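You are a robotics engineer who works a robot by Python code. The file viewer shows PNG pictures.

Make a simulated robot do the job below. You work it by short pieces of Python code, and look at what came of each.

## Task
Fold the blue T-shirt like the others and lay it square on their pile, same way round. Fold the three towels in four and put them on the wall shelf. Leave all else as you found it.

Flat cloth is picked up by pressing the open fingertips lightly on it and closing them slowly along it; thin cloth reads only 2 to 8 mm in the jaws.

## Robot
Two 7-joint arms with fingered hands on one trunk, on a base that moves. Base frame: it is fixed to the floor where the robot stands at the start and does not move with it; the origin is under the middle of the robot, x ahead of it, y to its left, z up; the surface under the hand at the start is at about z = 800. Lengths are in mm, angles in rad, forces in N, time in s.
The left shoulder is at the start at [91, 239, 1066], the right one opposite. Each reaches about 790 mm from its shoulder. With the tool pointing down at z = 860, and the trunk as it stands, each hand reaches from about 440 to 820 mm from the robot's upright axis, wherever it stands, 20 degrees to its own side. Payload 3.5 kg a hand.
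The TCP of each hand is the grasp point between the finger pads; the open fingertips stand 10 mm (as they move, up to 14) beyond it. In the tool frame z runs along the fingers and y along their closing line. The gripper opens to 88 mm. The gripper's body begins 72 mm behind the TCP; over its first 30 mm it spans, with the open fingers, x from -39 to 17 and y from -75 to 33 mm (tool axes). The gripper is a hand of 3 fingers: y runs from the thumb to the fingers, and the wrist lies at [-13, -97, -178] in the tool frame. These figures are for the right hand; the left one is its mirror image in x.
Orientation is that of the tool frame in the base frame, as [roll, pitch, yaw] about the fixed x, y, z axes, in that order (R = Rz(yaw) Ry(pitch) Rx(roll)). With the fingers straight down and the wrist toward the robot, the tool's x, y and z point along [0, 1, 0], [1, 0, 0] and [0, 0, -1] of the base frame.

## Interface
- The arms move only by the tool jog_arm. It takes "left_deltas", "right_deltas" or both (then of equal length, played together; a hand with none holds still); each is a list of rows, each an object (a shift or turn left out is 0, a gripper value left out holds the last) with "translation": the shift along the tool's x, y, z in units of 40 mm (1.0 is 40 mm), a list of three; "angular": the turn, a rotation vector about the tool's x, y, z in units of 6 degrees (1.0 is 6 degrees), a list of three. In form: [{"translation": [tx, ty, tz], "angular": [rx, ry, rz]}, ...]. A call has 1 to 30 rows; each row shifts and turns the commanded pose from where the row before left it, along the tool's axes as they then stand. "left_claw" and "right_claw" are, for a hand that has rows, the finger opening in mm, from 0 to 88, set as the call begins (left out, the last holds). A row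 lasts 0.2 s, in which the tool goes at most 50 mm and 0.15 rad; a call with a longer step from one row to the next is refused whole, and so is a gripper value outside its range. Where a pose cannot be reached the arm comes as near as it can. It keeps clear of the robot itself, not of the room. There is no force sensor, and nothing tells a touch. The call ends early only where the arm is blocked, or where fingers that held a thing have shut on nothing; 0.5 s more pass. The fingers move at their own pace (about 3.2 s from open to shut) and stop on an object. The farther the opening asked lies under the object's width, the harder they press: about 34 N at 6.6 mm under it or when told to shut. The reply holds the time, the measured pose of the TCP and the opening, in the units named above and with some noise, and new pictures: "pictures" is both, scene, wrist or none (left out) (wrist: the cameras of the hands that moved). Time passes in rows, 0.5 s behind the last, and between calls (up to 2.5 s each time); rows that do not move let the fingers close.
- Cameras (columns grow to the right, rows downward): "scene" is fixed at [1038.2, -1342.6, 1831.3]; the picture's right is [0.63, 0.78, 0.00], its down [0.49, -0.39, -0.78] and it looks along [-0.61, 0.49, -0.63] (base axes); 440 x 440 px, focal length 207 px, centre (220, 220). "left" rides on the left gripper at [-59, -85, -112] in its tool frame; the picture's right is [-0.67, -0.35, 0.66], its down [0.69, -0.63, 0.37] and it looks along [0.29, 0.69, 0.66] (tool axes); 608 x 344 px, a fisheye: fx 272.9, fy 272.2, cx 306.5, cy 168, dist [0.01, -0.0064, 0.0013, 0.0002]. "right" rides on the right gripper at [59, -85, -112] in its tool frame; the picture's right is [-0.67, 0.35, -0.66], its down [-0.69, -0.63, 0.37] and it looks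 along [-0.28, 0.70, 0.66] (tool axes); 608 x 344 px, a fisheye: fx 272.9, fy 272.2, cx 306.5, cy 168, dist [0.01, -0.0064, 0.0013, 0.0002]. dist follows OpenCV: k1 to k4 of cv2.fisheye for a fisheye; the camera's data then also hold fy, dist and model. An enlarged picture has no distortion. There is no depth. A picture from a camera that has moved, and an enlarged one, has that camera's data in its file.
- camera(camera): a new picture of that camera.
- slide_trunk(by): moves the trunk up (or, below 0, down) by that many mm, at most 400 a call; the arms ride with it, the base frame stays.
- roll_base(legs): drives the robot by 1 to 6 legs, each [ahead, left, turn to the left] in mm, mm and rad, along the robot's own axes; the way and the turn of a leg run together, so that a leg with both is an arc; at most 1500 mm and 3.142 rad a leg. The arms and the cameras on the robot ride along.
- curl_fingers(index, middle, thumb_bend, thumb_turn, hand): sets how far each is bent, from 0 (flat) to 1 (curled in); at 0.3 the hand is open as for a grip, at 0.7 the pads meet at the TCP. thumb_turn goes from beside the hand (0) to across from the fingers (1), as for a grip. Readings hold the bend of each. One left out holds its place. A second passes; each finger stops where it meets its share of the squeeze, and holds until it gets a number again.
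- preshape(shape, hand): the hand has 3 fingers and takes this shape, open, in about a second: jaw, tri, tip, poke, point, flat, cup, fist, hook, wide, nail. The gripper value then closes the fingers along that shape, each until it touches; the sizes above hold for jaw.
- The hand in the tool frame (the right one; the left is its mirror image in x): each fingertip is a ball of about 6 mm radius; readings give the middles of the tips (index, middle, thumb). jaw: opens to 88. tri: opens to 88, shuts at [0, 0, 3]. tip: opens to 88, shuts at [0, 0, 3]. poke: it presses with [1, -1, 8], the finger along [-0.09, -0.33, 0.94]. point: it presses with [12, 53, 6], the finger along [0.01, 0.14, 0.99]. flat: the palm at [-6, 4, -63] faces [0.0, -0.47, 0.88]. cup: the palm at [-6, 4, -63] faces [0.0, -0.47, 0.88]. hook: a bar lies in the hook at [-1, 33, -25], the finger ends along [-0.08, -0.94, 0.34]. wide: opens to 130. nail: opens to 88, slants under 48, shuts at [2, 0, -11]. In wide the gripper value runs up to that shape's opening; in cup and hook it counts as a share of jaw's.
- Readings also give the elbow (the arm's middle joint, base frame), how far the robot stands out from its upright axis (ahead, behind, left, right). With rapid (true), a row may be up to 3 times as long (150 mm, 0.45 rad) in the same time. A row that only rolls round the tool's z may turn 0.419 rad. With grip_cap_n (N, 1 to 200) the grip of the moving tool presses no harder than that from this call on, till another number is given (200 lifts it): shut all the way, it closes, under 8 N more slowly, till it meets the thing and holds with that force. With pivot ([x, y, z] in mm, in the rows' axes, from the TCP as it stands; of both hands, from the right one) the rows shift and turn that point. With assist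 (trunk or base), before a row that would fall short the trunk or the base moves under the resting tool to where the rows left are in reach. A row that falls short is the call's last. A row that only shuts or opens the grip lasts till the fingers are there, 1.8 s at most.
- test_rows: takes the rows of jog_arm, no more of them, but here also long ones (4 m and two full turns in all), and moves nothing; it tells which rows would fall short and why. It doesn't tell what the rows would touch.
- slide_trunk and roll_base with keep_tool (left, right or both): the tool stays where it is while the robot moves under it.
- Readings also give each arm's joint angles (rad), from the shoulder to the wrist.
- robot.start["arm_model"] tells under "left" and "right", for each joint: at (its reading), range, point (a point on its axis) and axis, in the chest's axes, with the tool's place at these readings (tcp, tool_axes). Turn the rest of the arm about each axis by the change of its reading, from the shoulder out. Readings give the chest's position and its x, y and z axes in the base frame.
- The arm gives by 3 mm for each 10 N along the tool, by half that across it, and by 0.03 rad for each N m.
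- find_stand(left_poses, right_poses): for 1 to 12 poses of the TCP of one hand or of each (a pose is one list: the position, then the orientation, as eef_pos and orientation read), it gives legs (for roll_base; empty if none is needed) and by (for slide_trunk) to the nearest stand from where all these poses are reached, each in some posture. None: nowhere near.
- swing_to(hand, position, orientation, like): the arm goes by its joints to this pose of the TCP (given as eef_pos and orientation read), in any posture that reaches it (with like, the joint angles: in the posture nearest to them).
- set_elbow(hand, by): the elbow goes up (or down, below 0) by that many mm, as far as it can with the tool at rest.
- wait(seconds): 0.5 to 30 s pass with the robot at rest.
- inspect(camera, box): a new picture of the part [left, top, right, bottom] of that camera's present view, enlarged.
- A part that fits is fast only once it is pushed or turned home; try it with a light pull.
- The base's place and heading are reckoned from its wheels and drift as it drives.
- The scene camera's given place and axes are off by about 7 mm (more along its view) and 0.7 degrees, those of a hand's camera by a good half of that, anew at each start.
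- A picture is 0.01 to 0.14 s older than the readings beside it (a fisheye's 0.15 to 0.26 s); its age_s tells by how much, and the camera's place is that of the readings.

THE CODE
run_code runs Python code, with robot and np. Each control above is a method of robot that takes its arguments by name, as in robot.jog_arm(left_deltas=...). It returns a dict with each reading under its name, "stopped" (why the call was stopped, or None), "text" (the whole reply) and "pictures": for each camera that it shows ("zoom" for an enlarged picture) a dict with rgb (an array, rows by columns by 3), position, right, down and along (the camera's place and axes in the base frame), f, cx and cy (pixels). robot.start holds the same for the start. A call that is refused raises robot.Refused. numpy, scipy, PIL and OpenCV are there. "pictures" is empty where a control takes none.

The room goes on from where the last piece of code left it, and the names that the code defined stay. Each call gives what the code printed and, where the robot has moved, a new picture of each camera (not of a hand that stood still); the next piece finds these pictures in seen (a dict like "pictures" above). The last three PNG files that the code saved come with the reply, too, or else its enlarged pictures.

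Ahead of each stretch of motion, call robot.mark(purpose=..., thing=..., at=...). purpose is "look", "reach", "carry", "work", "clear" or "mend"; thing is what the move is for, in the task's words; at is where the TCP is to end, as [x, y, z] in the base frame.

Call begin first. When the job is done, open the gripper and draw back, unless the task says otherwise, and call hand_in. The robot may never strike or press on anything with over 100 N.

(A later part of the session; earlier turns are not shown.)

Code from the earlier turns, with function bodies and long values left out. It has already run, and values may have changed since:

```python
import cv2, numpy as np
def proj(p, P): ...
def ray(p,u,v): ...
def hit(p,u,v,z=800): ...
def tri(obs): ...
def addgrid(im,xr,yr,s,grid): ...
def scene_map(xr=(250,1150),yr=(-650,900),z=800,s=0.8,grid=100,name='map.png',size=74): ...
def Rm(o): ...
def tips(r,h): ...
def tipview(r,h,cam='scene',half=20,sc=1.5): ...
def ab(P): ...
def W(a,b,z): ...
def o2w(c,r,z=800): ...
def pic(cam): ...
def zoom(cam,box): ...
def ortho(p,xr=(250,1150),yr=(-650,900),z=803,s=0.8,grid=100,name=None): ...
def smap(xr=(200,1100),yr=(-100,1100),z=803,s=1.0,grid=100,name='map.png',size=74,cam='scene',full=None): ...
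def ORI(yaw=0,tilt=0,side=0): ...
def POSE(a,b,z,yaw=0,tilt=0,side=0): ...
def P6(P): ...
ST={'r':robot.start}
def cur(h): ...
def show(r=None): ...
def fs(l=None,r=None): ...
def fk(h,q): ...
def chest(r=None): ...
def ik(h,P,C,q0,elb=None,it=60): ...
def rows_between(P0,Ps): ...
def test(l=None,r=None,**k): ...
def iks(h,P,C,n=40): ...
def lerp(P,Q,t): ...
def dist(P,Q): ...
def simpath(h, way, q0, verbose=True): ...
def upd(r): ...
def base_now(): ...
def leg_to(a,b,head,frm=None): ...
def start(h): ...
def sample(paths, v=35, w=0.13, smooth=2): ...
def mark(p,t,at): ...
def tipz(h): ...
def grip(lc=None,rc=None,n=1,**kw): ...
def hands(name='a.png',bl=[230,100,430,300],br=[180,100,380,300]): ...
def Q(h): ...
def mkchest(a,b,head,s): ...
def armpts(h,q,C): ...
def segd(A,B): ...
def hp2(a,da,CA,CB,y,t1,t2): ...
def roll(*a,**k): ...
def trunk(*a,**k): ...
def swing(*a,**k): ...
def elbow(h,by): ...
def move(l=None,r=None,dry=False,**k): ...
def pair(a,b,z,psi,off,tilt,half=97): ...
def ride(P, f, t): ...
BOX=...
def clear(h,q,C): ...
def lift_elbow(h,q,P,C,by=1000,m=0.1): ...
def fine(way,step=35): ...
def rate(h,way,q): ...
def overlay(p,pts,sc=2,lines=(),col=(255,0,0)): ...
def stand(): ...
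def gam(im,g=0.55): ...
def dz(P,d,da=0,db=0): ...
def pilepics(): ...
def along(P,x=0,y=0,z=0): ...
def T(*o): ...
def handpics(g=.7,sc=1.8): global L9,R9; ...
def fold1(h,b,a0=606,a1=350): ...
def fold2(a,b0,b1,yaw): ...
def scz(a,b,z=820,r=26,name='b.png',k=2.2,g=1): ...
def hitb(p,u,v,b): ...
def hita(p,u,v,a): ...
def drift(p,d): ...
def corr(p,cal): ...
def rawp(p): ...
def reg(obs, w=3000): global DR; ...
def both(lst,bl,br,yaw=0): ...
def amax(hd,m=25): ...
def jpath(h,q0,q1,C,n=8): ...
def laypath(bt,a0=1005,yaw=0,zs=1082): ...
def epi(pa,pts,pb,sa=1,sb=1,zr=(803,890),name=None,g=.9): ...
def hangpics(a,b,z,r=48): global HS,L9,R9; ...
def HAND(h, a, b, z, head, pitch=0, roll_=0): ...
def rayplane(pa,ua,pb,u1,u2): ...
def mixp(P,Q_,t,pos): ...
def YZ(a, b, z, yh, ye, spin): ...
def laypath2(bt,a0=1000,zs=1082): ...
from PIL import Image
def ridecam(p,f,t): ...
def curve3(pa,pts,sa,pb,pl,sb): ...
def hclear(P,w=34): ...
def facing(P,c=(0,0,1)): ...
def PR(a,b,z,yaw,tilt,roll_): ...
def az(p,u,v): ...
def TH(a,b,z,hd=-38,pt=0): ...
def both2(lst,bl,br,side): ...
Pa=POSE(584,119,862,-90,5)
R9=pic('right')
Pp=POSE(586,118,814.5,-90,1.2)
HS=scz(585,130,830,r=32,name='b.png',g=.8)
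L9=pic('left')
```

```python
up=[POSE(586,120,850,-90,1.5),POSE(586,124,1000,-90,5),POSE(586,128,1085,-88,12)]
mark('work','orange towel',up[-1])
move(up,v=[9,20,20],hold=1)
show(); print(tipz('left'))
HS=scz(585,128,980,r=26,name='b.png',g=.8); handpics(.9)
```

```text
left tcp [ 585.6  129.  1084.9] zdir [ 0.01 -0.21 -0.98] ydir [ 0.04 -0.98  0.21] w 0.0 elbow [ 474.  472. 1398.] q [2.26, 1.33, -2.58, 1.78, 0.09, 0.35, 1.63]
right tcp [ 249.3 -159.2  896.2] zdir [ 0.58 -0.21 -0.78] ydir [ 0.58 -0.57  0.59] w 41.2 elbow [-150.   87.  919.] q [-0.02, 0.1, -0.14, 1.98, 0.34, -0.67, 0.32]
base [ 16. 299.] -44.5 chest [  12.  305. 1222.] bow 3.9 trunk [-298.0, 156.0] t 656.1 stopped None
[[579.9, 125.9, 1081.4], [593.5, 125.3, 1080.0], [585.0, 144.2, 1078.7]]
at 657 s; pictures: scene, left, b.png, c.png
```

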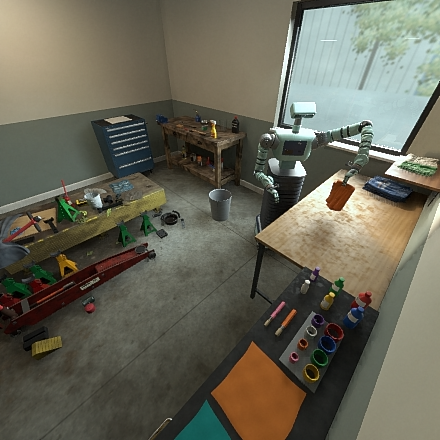

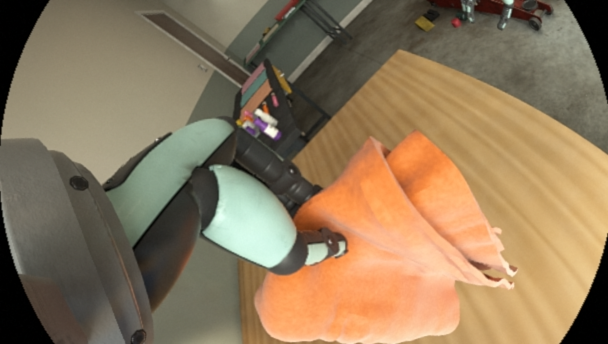

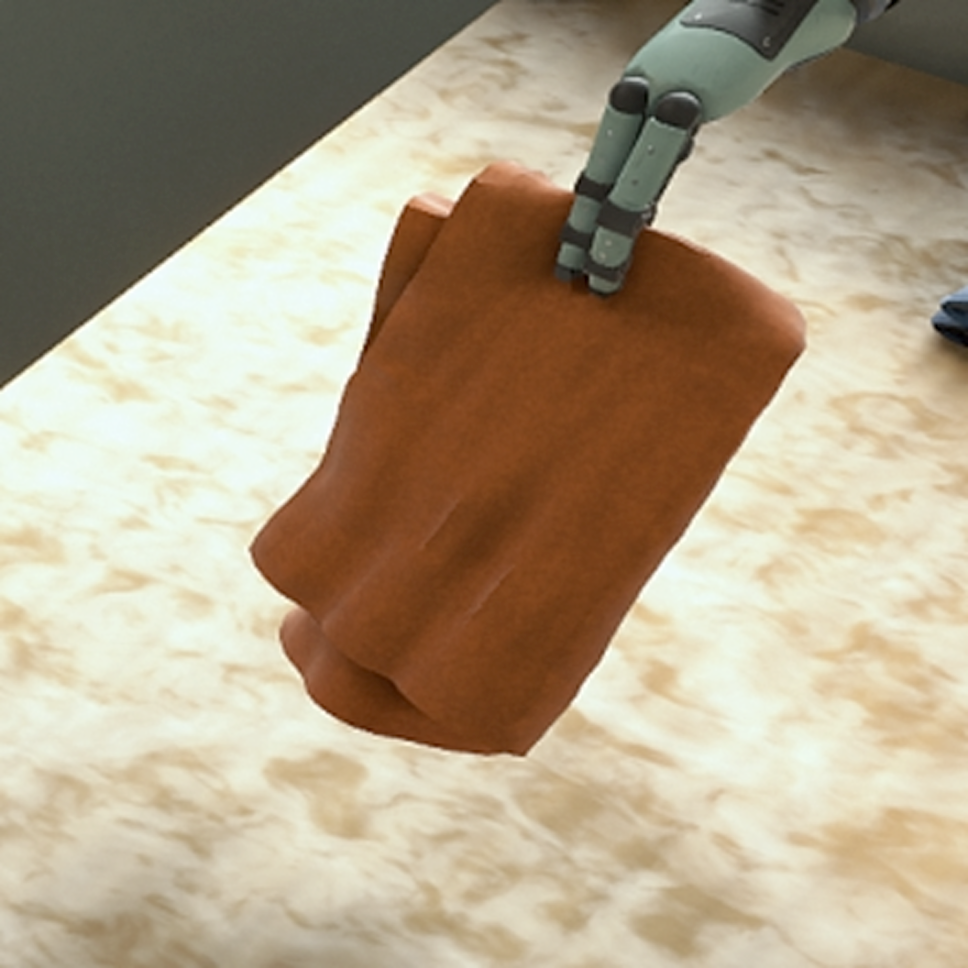

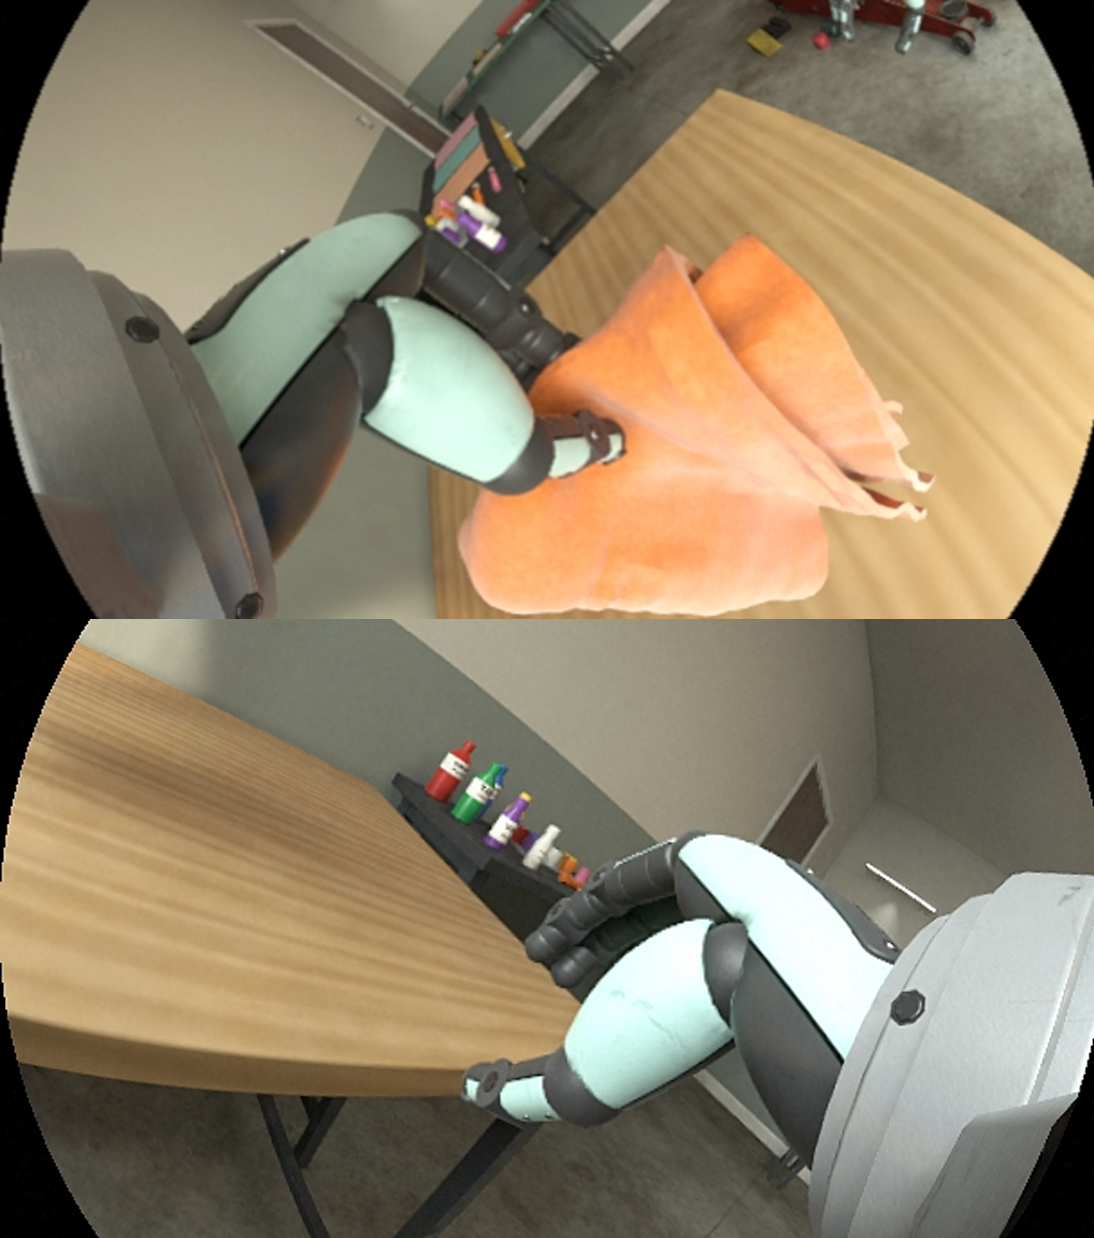

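```python
SS=scz(880,720,1082,r=24,name='b.png',g=.9)
print(BOX)
```

```text
{'sill': ([-900, 1025, 1000], [725, 1200, 1042]), 'wall': ([-2000, 1060, 0], [2000, 1300, 3000]), 'shelf': ([727, 530, 1058], [1080, 1060, 1083]), 'table': ([298, -512, 768], [1075, 1060, 801]), 'back': ([1078, -2000, 0], [1300, 2000, 3000])}
at 660 s; pictures: b.png
```

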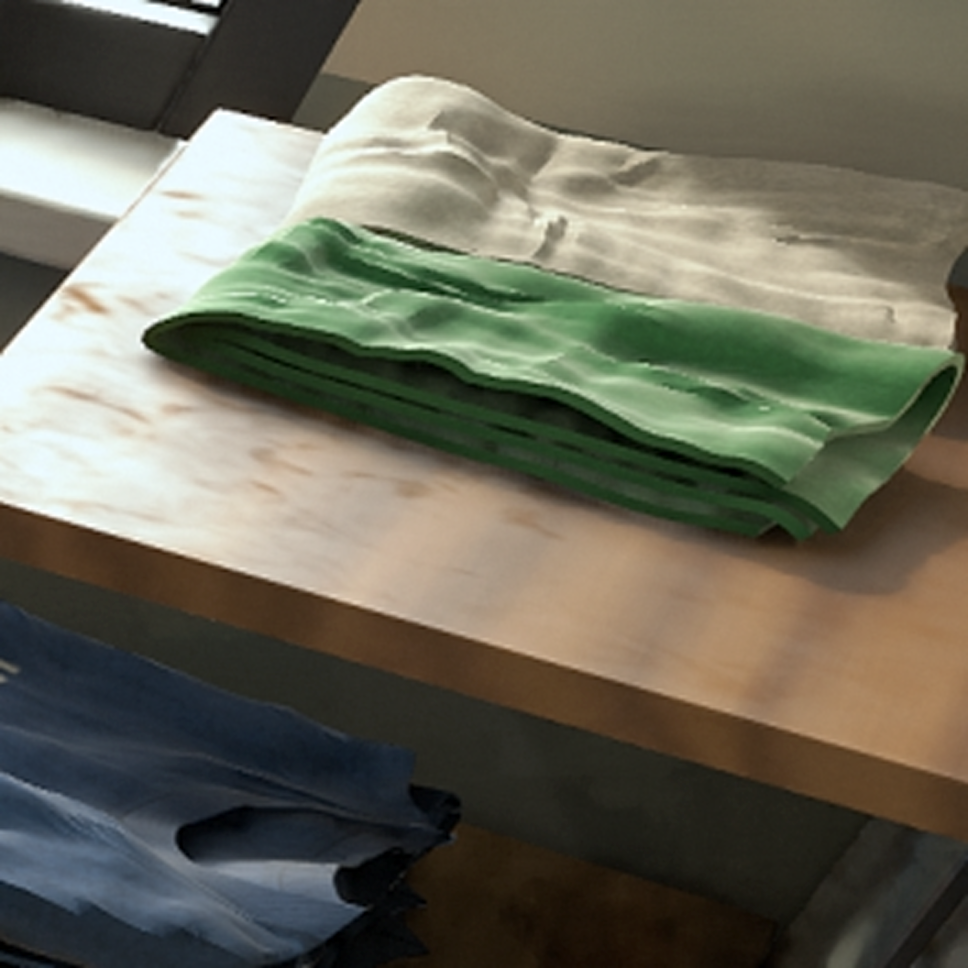

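```python
for n,(u,v) in dict(end1=(0,503),end2=(480,640),end3=(967,780),front1=(0,352),front2=(218,110),g1=(150,350),g2=(450,455),g3=(760,537),g4=(842,530)).items():
    print(n,ab(hit(SS,u/2.2,v/2.2,1083)).round())
S2=scz(760,560,1082,r=14,name='a.png',g=.9)
```

```text
end1 [ 755.  561. 1083.]
end2 [ 907.  571. 1083.]
end3 [1046.  578. 1083.]
front1 [ 713.  713. 1083.]
front2 [ 700. 1078. 1083.]
g1 [ 754.  762. 1083.]
g2 [ 861.  741. 1083.]
g3 [ 958.  748. 1083.]
g4 [ 977.  779. 1083.]
at 661 s; pictures: a.png
```

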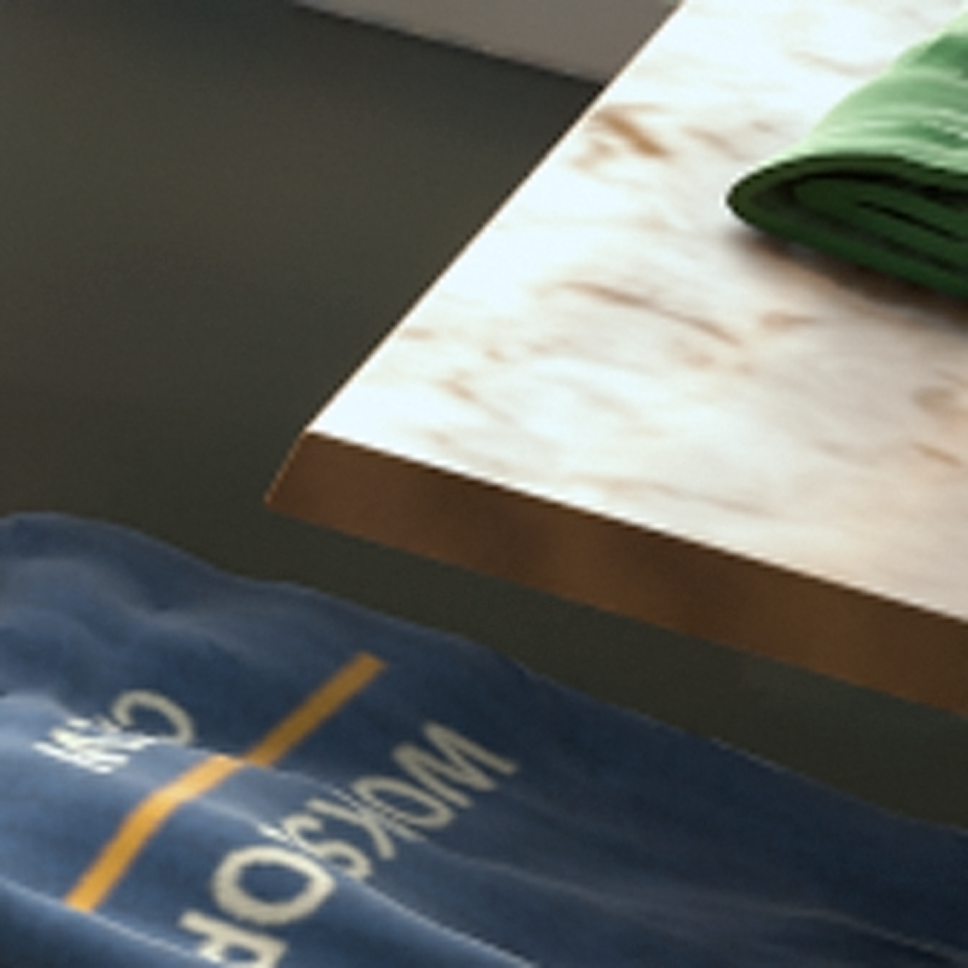

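```python
BOX['shelf']=([715,548,1058],[1080,1080,1083]); BOX['back']=([1066,-2000,0],[1300,2000,3000])
bt=655; stS=(48,420,-68)
Cn=mkchest(*stS,210)
P0=ride(dz(start('left'),79),stand(),stS)
print(ab(P0[0]).round())
via=[POSE(620,240,1300,-65,30),POSE(760,460,1355,-30,44),POSE(885,632,1350,-3,50)]
lp=laypath2(bt,a0=992)
way=[(P0,Cn)]+[(P,Cn) for P in via+lp]
simpath('left',way,Q('left')); print(rate('left',way,Q('left'))[:3])
for s_ in iks('left',start('left'),chest())[:14]: print(np.round(s_[0],2),np.round(s_[1]))
```

```text
[ 503.   36. 1164.]
  left [ 503.   36. 1164.] q [ 2.03  1.2  -2.48  1.59  0.11  0.45  1.6 ] elb [ 516.  396. 1465.] margin 0.08 err 0.4
  left [ 620.  240. 1300.] q [ 2.94  2.54 -2.4   2.08 -2.28  1.33  2.97] elb [ 522.  626. 1245.] margin 0.03 err 27.2
  left [ 760.  460. 1355.] q [ 2.53  2.54 -1.78  1.81 -2.45  1.36  2.97] elb [ 492.  689. 1274.] margin 0.03 err 64.8
  left [ 885.  632. 1350.] q [ 2.57  2.54 -1.74  1.28 -2.6   0.96  2.97] elb [ 494.  685. 1272.] margin 0.03 err 69.6
  left [ 972.  652. 1332.] q [ 2.84  2.54 -1.9   1.01 -2.67  0.65  2.97] elb [ 514.  649. 1256.] margin 0.03 err 43.6
  left [ 992.  655. 1314.] q [ 2.91  2.5  -1.96  0.85 -2.56  0.53  2.91] elb [ 522.  639. 1265.] margin 0.06 err 0.2
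  left [ 957.  655. 1285.] q [ 2.67  2.54 -1.99  0.93 -2.36  0.47  2.97] elb [ 504.  668. 1261.] margin 0.03 err 27.5
  left [ 917.  655. 1257.] q [ 1.4   2.42 -2.12  1.44 -0.34 -0.58  2.69] elb [ 455.  721. 1396.] margin 0.03 err 43.9
  left [ 860.  655. 1200.] q [ 1.48  2.54 -2.3   1.68 -0.41 -0.85  2.81] elb [ 428.  745. 1379.] margin 0.03 err 0.3
  left [ 808.  655. 1148.] q [ 1.49  2.54 -2.51  1.82 -0.41 -1.17  2.97] elb [ 426.  748. 1373.] margin 0.03 err 6.2
  left [ 775.  655. 1114.] q [ 1.44  2.54 -2.54  1.95 -0.34 -1.3   2.97] elb [ 423.  748. 1381.] margin 0.03 err 31.4
(np.float64(76.6), 0.03, (64, 'shelf'))
[ 1.41  1.52 -1.41  1.79  2.2  -0.63 -0.23] [ 500.  527. 1291.]
[ 0.88  0.12  0.68  1.77  1.79 -2.83  0.47] [ 394.  285. 1034.]
[ 2.18  0.13  2.47  1.77 -0.63 -1.79 -1.62] [ 348.  187. 1368.]
[ 0.67  0.58  0.22  1.76  1.75 -2.05  0.28] [ 453.  412. 1039.]
[-1.12  2.41  0.92  1.61 -0.45  0.46  2.06] [ 468.  493. 1351.]
[-0.89  2.54  0.56  1.62  0.16  0.46  1.6 ] [ 454.  465. 1384.]
[-1.05  2.44  0.81  1.61 -0.29  0.45  1.95] [ 465.  486. 1360.]
[-0.89  2.54  0.56  1.62 -2.75 -0.46 -1.31] [ 454.  465. 1384.]
[ 0.68  1.09 -0.24  1.75  1.85 -1.37  0.14] [ 495.  507. 1130.]
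[ 0.88  0.12  0.68  1.77  1.79 -2.83  0.47] [ 394.  285. 1034.]
[ 0.75  1.24 -0.43  1.76 -1.87  1.16  2.59] [ 501.  523. 1170.]
[-0.89  2.54  0.56  1.62  0.15  0.46  1.6 ] [ 454.  465. 1384.]
[ 2.06  1.43 -2.29  1.77  2.83 -0.38 -0.84] [ 485.  494. 1366.]
[ 2.21  1.34 -2.52  1.77 -0.03  0.35  1.72] [ 477.  474. 1390.]
at 661 s; pictures: none, as the robot has not moved
```

```python
q0=ik('left',P0,Cn,Q('left'))[0]
res=[]
import itertools
for (a1,b1,z1),y1,t1 in itertools.product([(520,80,1170),(560,150,1200),(480,60,1160),(600,200,1230)],(-90,-70,-50,-30),(25,40,55)):
    v=[POSE(a1,b1,z1,y1,t1),POSE(700,400,1340,(y1-10)/2,48),POSE(885,632,1350,-3,50)]
    r_=rate('left',[(P0,Cn)]+[(P,Cn) for P in v+lp],q0)
    res.append((r_[0],-r_[1],(a1,b1,z1,y1,t1),r_[2],r_[3].round(2)))
res.sort(key=lambda x:(round(x[0]/2),x[1]))
for r_ in res[:10]: print(r_)
```

```text
(np.float64(0.5), -0.08, (560, 150, 1200, -90, 40), (65, 'shelf'), array([-0.6 ,  0.28,  1.13,  1.92,  0.09, -0.34,  0.7 ]))
(np.float64(0.5), -0.08, (560, 150, 1200, -90, 55), (65, 'shelf'), array([-0.58,  0.28,  1.15,  1.92,  0.15, -0.34,  0.62]))
(np.float64(0.5), -0.03, (520, 80, 1170, -90, 55), (65, 'shelf'), array([-0.61,  0.29,  1.11,  1.92,  0.03, -0.34,  0.77]))
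(np.float64(0.5), -0.03, (480, 60, 1160, -90, 55), (65, 'shelf'), array([-0.61,  0.29,  1.11,  1.92,  0.03, -0.34,  0.77]))
(np.float64(5.8), -0.03, (480, 60, 1160, -30, 40), (65, 'shelf'), array([-0.59,  0.28,  1.14,  1.92,  0.11, -0.34,  0.67]))
(np.float64(11.3), -0.03, (480, 60, 1160, -30, 55), (65, 'shelf'), array([-0.67,  0.33,  1.06,  1.92, -0.15, -0.36,  1.02]))
(np.float64(66.8), -0.03, (520, 80, 1170, -90, 25), (64, 'shelf'), array([ 1.44,  2.54, -2.54,  1.95, -0.34, -1.3 ,  2.97]))
(np.float64(66.8), -0.03, (480, 60, 1160, -90, 25), (64, 'shelf'), array([ 1.44,  2.54, -2.54,  1.95, -0.34, -1.3 ,  2.97]))
(np.float64(66.7), -0.03, (480, 60, 1160, -90, 40), (64, 'shelf'), array([ 1.44,  2.54, -2.54,  1.95, -0.34, -1.3 ,  2.97]))
(np.float64(66.7), -0.03, (600, 200, 1230, -90, 25), (64, 'shelf'), array([ 1.44,  2.54, -2.54,  1.95, -0.34, -1.3 ,  2.97]))
at 661 s; pictures: none, as the robot has not moved
```

```python
mark('carry','orange towel',lp[-1])
trunk(75)
roll(stS)
show()
for (a1,b1,z1,y1,t1) in [(560,150,1200,-90,45),(550,130,1190,-88,52)]:
    v=[POSE(a1,b1,z1,y1,t1),POSE(700,400,1340,(y1-10)/2,48),POSE(885,632,1350,-3,50)]
    simpath('left',[(start('left'),chest())]+[(P,chest()) for P in v+lp],Q('left'))
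    move(v+lp,dry=True,v=30,w=.11)
```

```text
left tcp [ 505.   43. 1160.] zdir [-0.07 -0.2  -0.98] ydir [-0.35 -0.91  0.21] w 0.0 elbow [ 531.  403. 1471.] q [2.14, 1.29, -2.53, 1.72, 0.11, 0.36, 1.6]
right tcp [ 82.7 -90.8 971.5] zdir [ 0.45 -0.43 -0.78] ydir [ 0.31 -0.75  0.59] w 41.2 elbow [-195.  287.  999.] q [-0.02, 0.13, -0.17, 1.92, 0.32, -0.65, 0.36]
base [ 49. 425.] -67.9 chest [  41.  443. 1299.] bow 1.1 trunk [-373.0, 81.0] t 664.2 stopped None
  left [ 505.   43. 1160.] q [ 2.13  1.28 -2.52  1.71  0.11  0.37  1.59] elb [ 531.  402. 1468.] margin 0.05 err 0.1
  left [ 560.  150. 1200.] q [ 0.49  1.99 -0.92  2.15  1.6   0.5  -0.14] elb [ 546.  588. 1408.] margin 0.11 err 0.3
  left [ 700.  400. 1340.] q [ 1.22  2.54 -1.64  2.13  1.6   0.3   0.19] elb [ 432.  670. 1490.] margin 0.03 err 100.3
  left [ 885.  632. 1350.] q [ 0.15  2.54 -1.57  1.59  2.26  0.74  0.24] elb [ 451.  591. 1528.] margin 0.03 err 111.0
  left [ 972.  652. 1332.] q [ 0.15  2.25 -1.5   1.12  2.27  0.5   0.37] elb [ 509.  600. 1464.] margin 0.08 err 0.1
  left [ 992.  655. 1314.] q [ 0.17  2.14 -1.5   0.97  2.22  0.46  0.42] elb [ 526.  603. 1436.] margin 0.43 err 0.1
  left [ 957.  655. 1285.] q [ 0.12  2.23 -1.54  1.25  2.35  0.67  0.22] elb [ 513.  600. 1458.] margin 0.34 err 0.1
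  left [ 917.  655. 1257.] q [ 0.09  2.28 -1.58  1.49  2.37  0.95  0.05] elb [ 505.  598. 1471.] margin 0.29 err 0.0
  left [ 860.  655. 1200.] q [ 0.06  2.24 -1.64  1.74  2.31  1.34 -0.15] elb [ 511.  599. 1462.] margin 0.29 err 0.0
  left [ 808.  655. 1148.] q [ 0.03  2.14 -1.69  1.88  2.18  1.71 -0.34] elb [ 526.  604. 1435.] margin 0.35 err 0.0
  left [ 775.  655. 1114.] q [ 0.01  2.03 -1.71  1.93  2.06  1.99 -0.49] elb [ 538.  609. 1405.] margin 0.48 err 0.0
41 rows: every row is in reach
  left [ 505.   43. 1160.] q [ 2.13  1.28 -2.52  1.71  0.11  0.37  1.59] elb [ 531.  402. 1468.] margin 0.05 err 0.1
  left [ 550.  130. 1190.] q [-0.19  1.32  0.09  2.12  0.2  -0.12  1.16] elb [ 545.  617. 1223.] margin 0.14 err 0.4
  left [ 700.  400. 1340.] q [-1.12  1.03  1.4   2.17  1.39 -0.54  0.54] elb [ 420.  775. 1289.] margin 0.03 err 0.4
  left [ 885.  632. 1350.] q [-0.91  1.08  1.4   1.6   0.84 -0.81  0.84] elb [ 450.  751. 1259.] margin 0.04 err 0.0
  left [ 972.  652. 1332.] q [-0.81  1.32  1.2   1.1   0.81 -0.52  0.71] elb [ 502.  706. 1288.] margin 0.27 err 0.1
  left [ 992.  655. 1314.] q [-0.76  1.37  1.08  0.95  0.84 -0.4   0.66] elb [ 514.  691. 1294.] margin 0.39 err 0.2
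  left [ 957.  655. 1285.] q [-0.73  1.17  1.16  1.23  0.67 -0.53  0.76] elb [ 486.  716. 1247.] margin 0.41 err 0.1
  left [ 917.  655. 1257.] q [-0.69  0.97  1.19  1.48  0.53 -0.58  0.81] elb [ 452.  729. 1198.] margin 0.45 err 0.0
  left [ 860.  655. 1200.] q [-0.64  0.68  1.18  1.73  0.36 -0.56  0.81] elb [ 394.  729. 1133.] margin 0.48 err 0.0
  left [ 808.  655. 1148.] q [-0.61  0.43  1.16  1.88  0.22 -0.44  0.76] elb [ 334.  713. 1087.] margin 0.52 err 0.0
  left [ 775.  655. 1114.] q [-0.59  0.26  1.15  1.93  0.11 -0.31  0.7 ] elb [ 294.  694. 1063.] margin 0.55 err 0.0
43 rows: every row is in reach
at 665 s; pictures: scene, right, left
```

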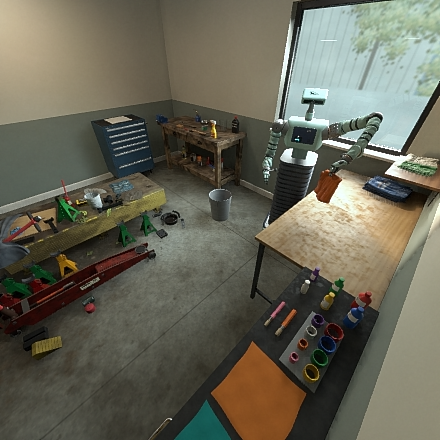

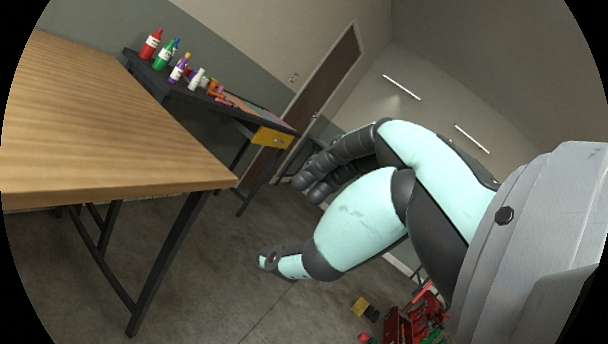

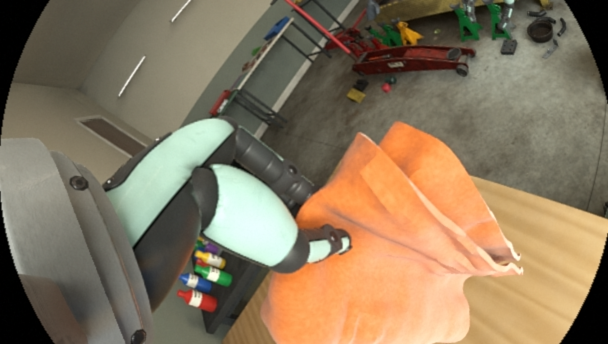

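```python
v=[POSE(550,130,1190,-88,52),POSE(700,400,1340,-49,48),POSE(885,636,1350,-1,50)]
move(v,v=[22,32,28],w=.11,hold=2)
show()
HS=scz(880,650,1190,r=30,name='b.png',g=.8); L9=pic('left'); Image.fromarray(gam(cv2.resize(L9['rgb'],None,fx=2,fy=2,interpolation=cv2.INTER_CUBIC),.9)).save('c.png')
```

```text
left tcp [ 883.6  635.3 1350.7] zdir [ 0.77 -0.01 -0.64] ydir [ 0.64 -0.01  0.77] w 0.0 elbow [ 464.  727. 1224.] q [-0.71, 1.05, 1.43, 1.63, 0.83, -0.96, 0.73]
right tcp [ 82.1 -90.7 971.8] zdir [ 0.45 -0.43 -0.78] ydir [ 0.31 -0.75  0.59] w 41.2 elbow [-196.  286.  998.] q [-0.02, 0.13, -0.17, 1.92, 0.32, -0.65, 0.37]
base [ 49. 425.] -67.9 chest [  41.  444. 1298.] bow 1.1 trunk [-373.0, 81.0] t 675.8 stopped None
at 676 s; pictures: scene, left, b.png, c.png
```

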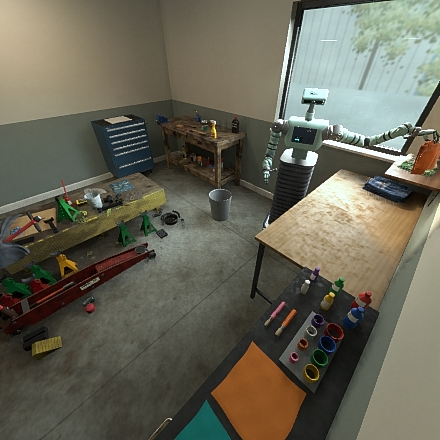

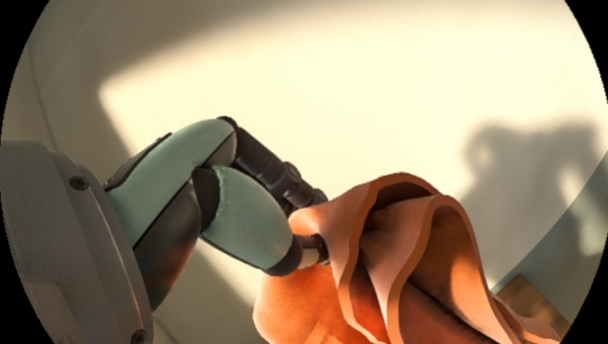

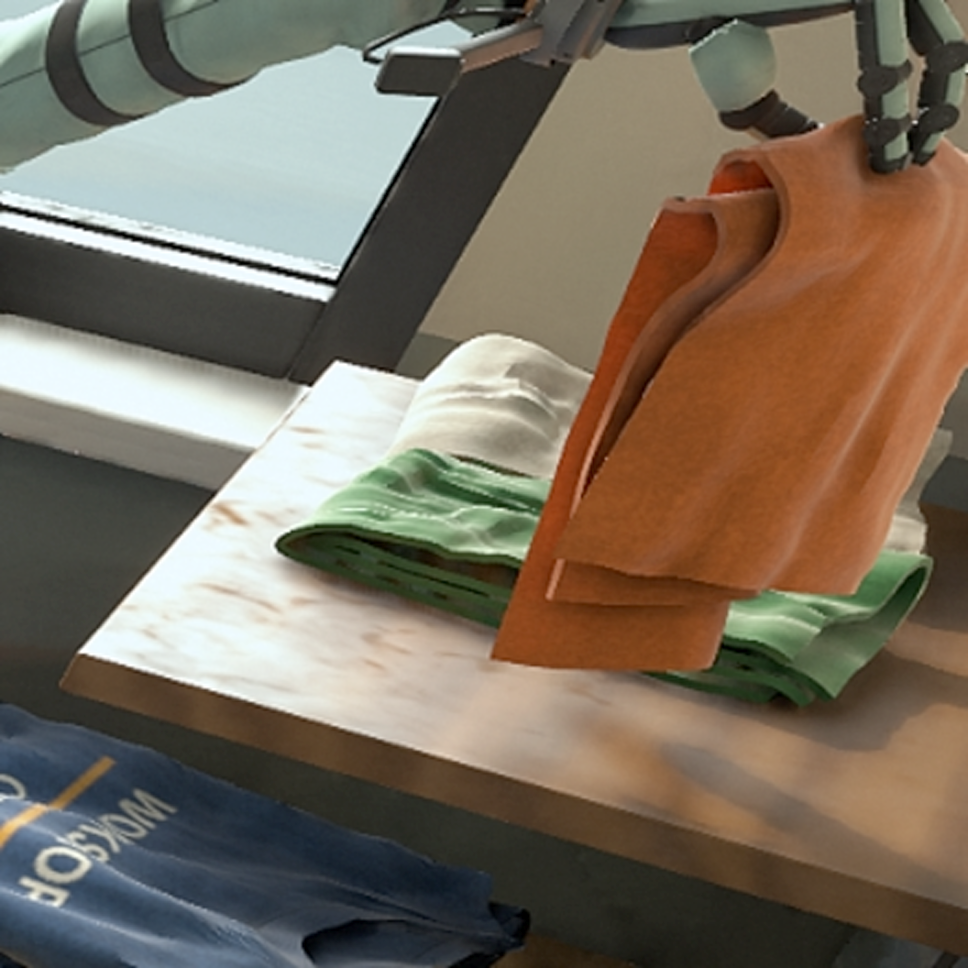

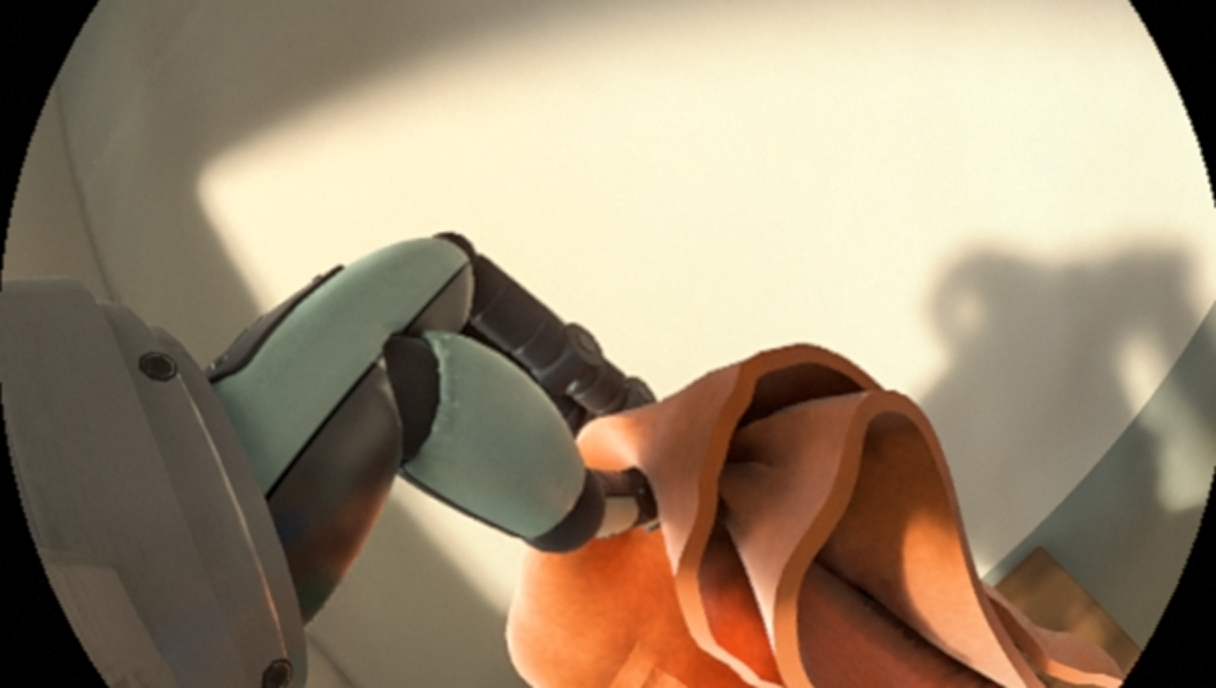

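```python
print('shelf corner',ab(hit(L9,1040/2,548/2,1082)).round(),ab(hit(L9,1138/2,648/2,1082)).round())
Lz=zoom('left',[400,150,600,344]); Image.fromarray(gam(cv2.resize(Lz['rgb'],None,fx=1.5,fy=1.5),.9)).save('a.png')
HS=scz(880,650,1230,r=28,name=None)
Image.fromarray(gam(overlay(HS,list(tips(ST['r'],'left'))+[W(883.6,635.3,z_) for z_ in (1300,1250,1200,1150,1100)],sc=2.2),.8)).save('b.png')
```

```text
shelf corner [1073.  557. 1082.] [ 942.  551. 1082.]
at 678 s; pictures: a.png, b.png
```

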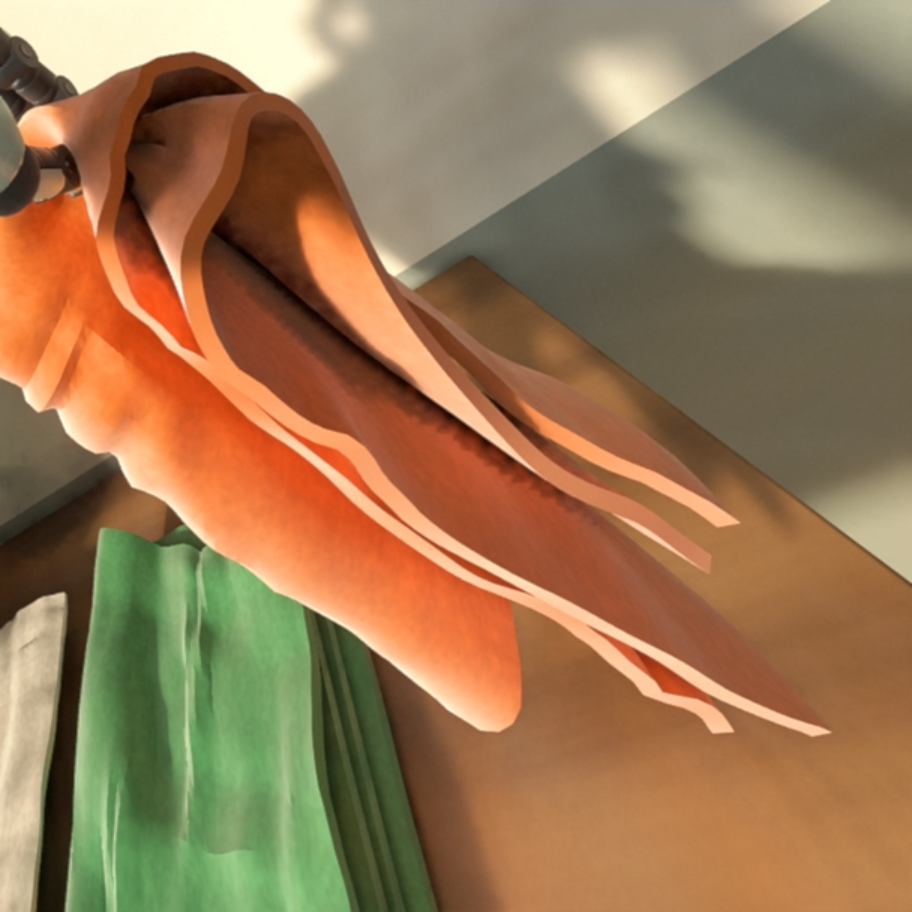

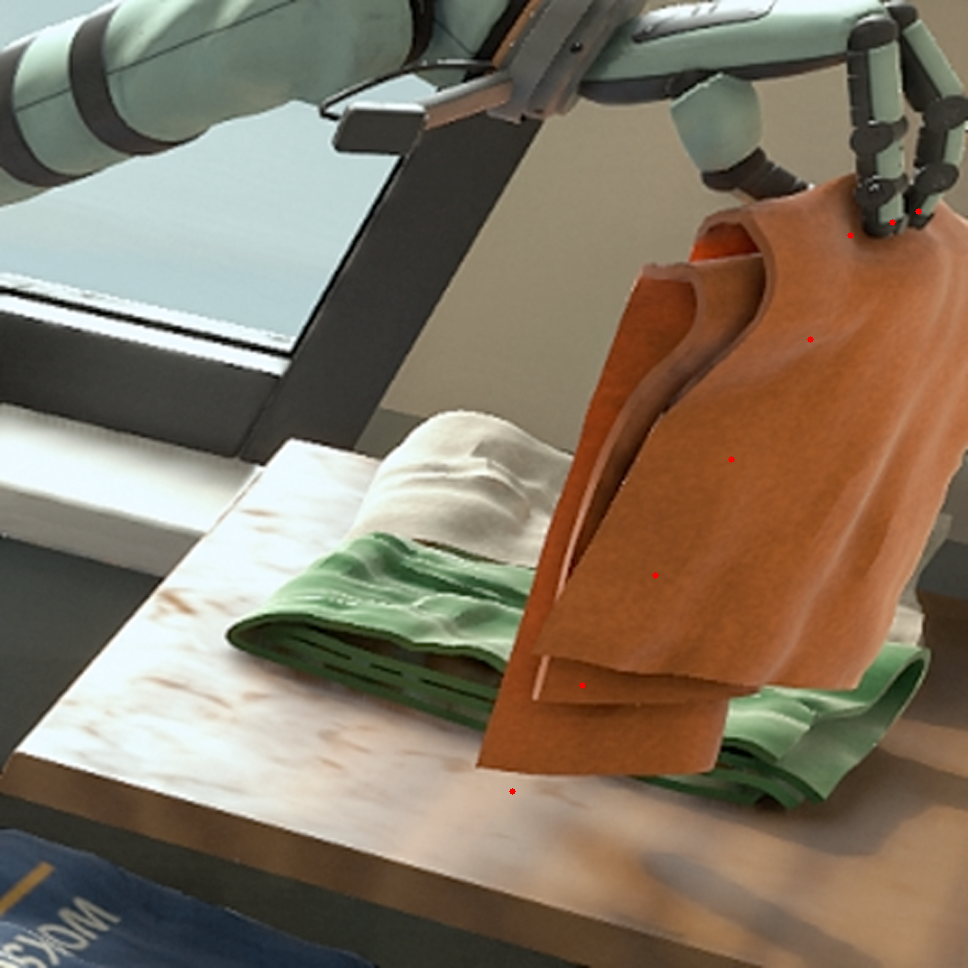

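```python
for n,a_,b_ in [('top outer',(738,522),(533,655)),('top inner',(710,565),(535,698)),('bottom inner',(828,732),(477,767)),('bottom fold',(505,728),(715,768))]:
    print(n,T((Lz,a_[0]/1.5,a_[1]/1.5),(HS,b_[0]/2.2,b_[1]/2.2)))
print('shelf end',[ab(hit(Lz,u/1.5,v/1.5,1082)).round().tolist() for u,v in [(472,256),(700,422),(911,582)]])
print('green',[ab(hit(Lz,u/1.5,v/1.5,1085)).round().tolist() for u,v in [(372,650),(405,790),(437,908)]],[ab(hit(Lz,u/1.5,v/1.5,1105)).round().tolist() for u,v in [(305,610),(315,750),(348,905),(102,530),(68,900)]])
print('bottom outer corner',[ab(hit(Lz,727/1.5,730/1.5,z_)).round().tolist() for z_ in (1130,1140,1150)])
print('bottom fold',[ab(hit(Lz,505/1.5,728/1.5,z_)).round().tolist() for z_ in (1120,1130,1140,1150)])
```

```text
top outer ([866.0, 572.0, 1177.0], 0.1)
top inner ([874.0, 584.0, 1157.0], 0.1)
bottom inner ([869.0, 592.0, 1121.0], 0.1)
bottom fold ([918.0, 680.0, 1102.0], 24.7)
shelf end [[1075.0, 557.0, 1082.0], [958.0, 550.0, 1082.0], [910.0, 548.0, 1082.0]]
green [[925.0, 716.0, 1085.0], [892.0, 720.0, 1085.0], [872.0, 722.0, 1085.0]] [[929.0, 732.0, 1105.0], [893.0, 741.0, 1105.0], [864.0, 741.0, 1105.0], [1001.0, 880.0, 1105.0], [872.0, 876.0, 1105.0]]
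bottom outer corner [[867.0, 610.0, 1130.0], [862.0, 608.0, 1140.0], [856.0, 607.0, 1150.0]]
bottom fold [[880.0, 664.0, 1120.0], [874.0, 660.0, 1130.0], [868.0, 657.0, 1140.0], [863.0, 653.0, 1150.0]]
at 678 s; pictures: none, as the robot has not moved
```

```python
zs=1082
def bt_(a): return 635+(a-880)*.045
lp=[POSE(a,bt_(a),zs+h_,2,t) for a,h_,t in [(980,250,50),(1000,232,50),(965,203,50),(925,175,52),(860,118,54),(808,66,56),(775,32,58)]]
s_=simpath('left',[(start('left'),chest())]+[(P,chest()) for P in lp],Q('left'))
print(rate('left',[(start('left'),chest())]+[(P,chest()) for P in lp],Q('left'))[:3])
mark('carry','orange towel',lp[-1])
move(lp[:4],v=[24,14,13,16])
show()
HS=scz(900,650,1150,r=26,name='b.png',g=.8); Lz=zoom('left',[380,130,600,344]); Image.fromarray(gam(cv2.resize(Lz['rgb'],None,fx=1.5,fy=1.5),.9)).save('a.png')
```

```text
left [ 885.  636. 1350.] q [-0.7   1.06  1.41  1.61  0.83 -0.95  0.73] elb [ 466.  729. 1223.] margin 0.45 err 0.1
  left [ 980.  640. 1332.] q [-0.55  1.3   1.19  1.09  0.72 -0.65  0.63] elb [ 519.  681. 1261.] margin 0.48 err 0.1
  left [1000.  640. 1314.] q [-0.49  1.35  1.08  0.95  0.72 -0.53  0.59] elb [ 528.  668. 1267.] margin 0.66 err 0.2
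  left [ 965.  639. 1285.] q [-0.52  1.16  1.16  1.23  0.6  -0.65  0.69] elb [ 502.  689. 1220.] margin 0.64 err 0.1
  left [ 925.  637. 1257.] q [-0.51  0.96  1.19  1.48  0.48 -0.7   0.74] elb [ 469.  700. 1172.] margin 0.64 err 0.0
  left [ 860.  634. 1200.] q [-0.51  0.65  1.19  1.78  0.34 -0.68  0.76] elb [ 405.  701. 1107.] margin 0.64 err 0.0
  left [ 808.  632. 1148.] q [-0.5   0.4   1.17  1.93  0.19 -0.55  0.72] elb [ 342.  685. 1064.] margin 0.58 err 0.0
  left [ 775.  630. 1114.] q [-0.48  0.23  1.16  1.99  0.07 -0.41  0.67] elb [ 299.  666. 1042.] margin 0.53 err 0.0
(np.float64(0.2), 0.45, (66, 'shelf'))
left tcp [ 923.7  635.9 1258.3] zdir [ 0.79  0.03 -0.62] ydir [0.62 0.03 0.79] w 0.0 elbow [ 468.  697. 1172.] q [-0.51, 0.95, 1.21, 1.5, 0.49, -0.71, 0.74]
right tcp [ 82.  -90.7 971.7] zdir [ 0.45 -0.43 -0.78] ydir [ 0.31 -0.75  0.59] w 41.2 elbow [-196.  286.  999.] q [-0.02, 0.13, -0.17, 1.92, 0.32, -0.65, 0.37]
base [ 49. 425.] -67.9 chest [  41.  444. 1299.] bow 1.1 trunk [-373.0, 81.0] t 681.0 stopped None
at 681 s; pictures: scene, left, b.png, a.png
```

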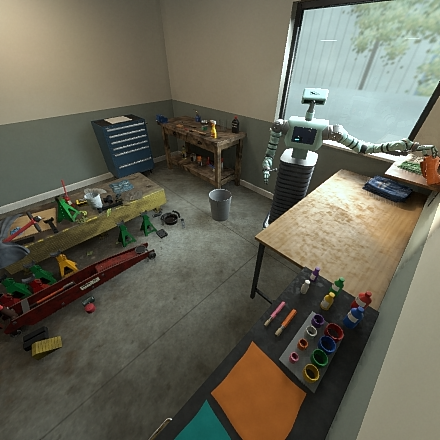

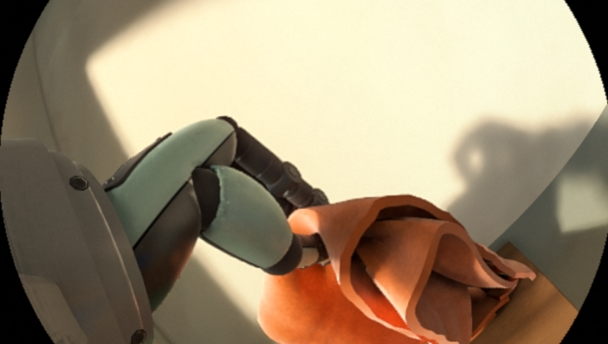

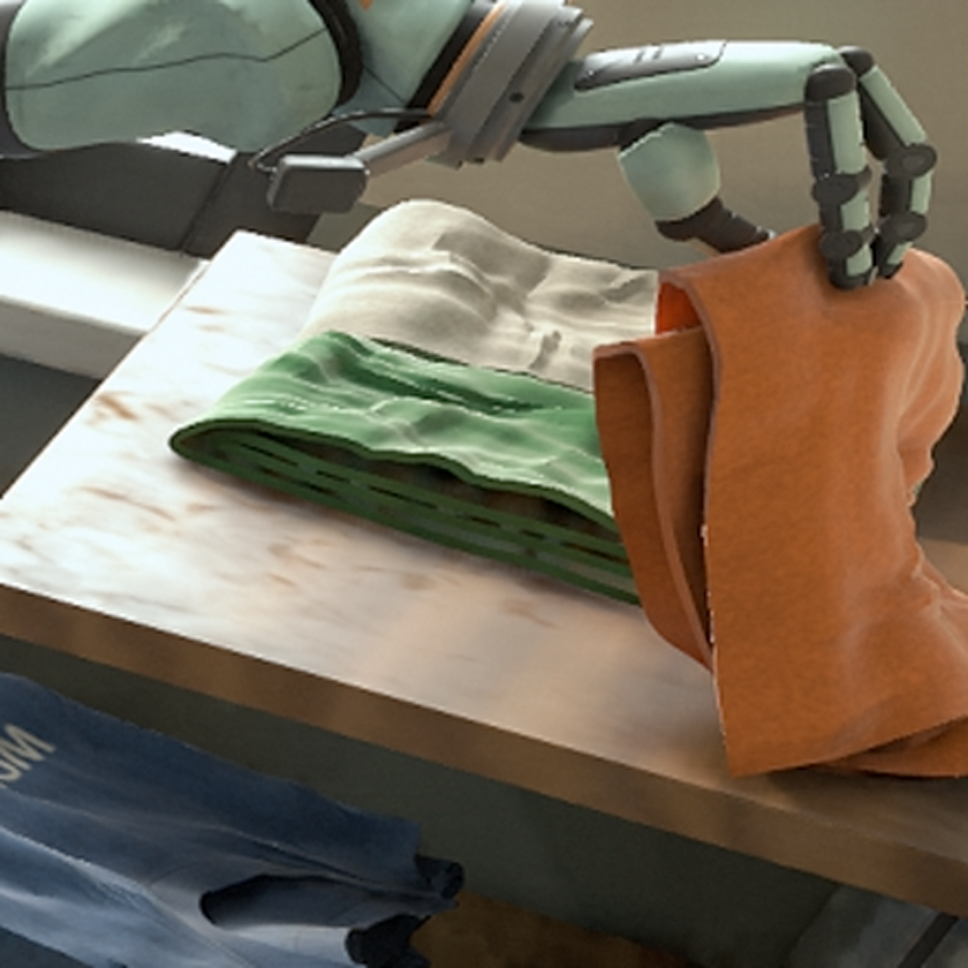

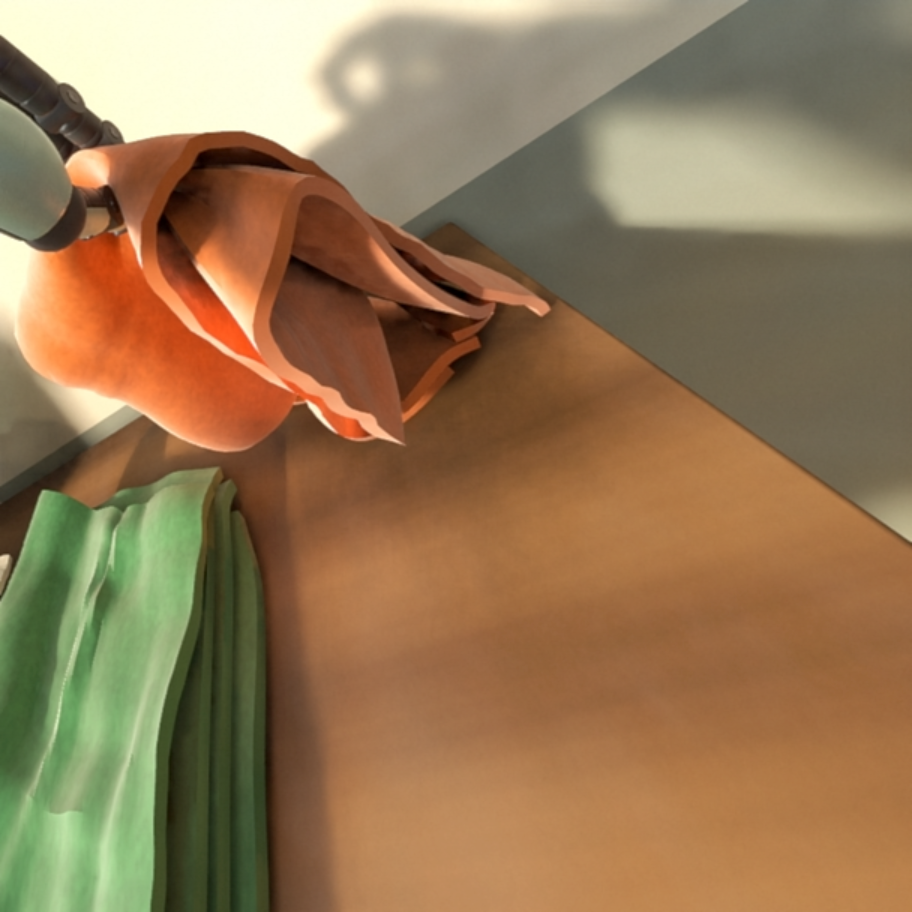

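```python
print([ab(hit(Lz,u/1.5,v/1.5,z_)).round().tolist() for u,v,z_ in [(480,345,1090),(452,372,1085),(548,312,1110)]])
move(lp[4:],v=[18,18,12])
show()
HS=scz(880,650,1100,r=26,name='b.png',g=.8); Lz=zoom('left',[330,100,600,344]); Image.fromarray(gam(cv2.resize(Lz['rgb'],None,fx=1.5,fy=1.5),.8)).save('a.png')
```

```text
[[986.0, 590.0, 1090.0], [986.0, 607.0, 1085.0], [963.0, 562.0, 1110.0]]
left tcp [ 772.6  629.1 1117.4] zdir [ 0.85  0.03 -0.52] ydir [0.52 0.02 0.85] w 0.0 elbow [ 297.  661. 1043.] q [-0.48, 0.22, 1.17, 2.0, 0.11, -0.4, 0.63]
right tcp [ 81.3 -91.  971.5] zdir [ 0.45 -0.43 -0.78] ydir [ 0.31 -0.75  0.59] w 41.2 elbow [-195.  287.  999.] q [-0.02, 0.13, -0.17, 1.92, 0.32, -0.65, 0.37]
base [ 49. 425.] -67.9 chest [  39.  444. 1299.] bow 1.1 trunk [-373.0, 81.0] t 684.4 stopped None
at 684 s; pictures: scene, left, b.png, a.png
```

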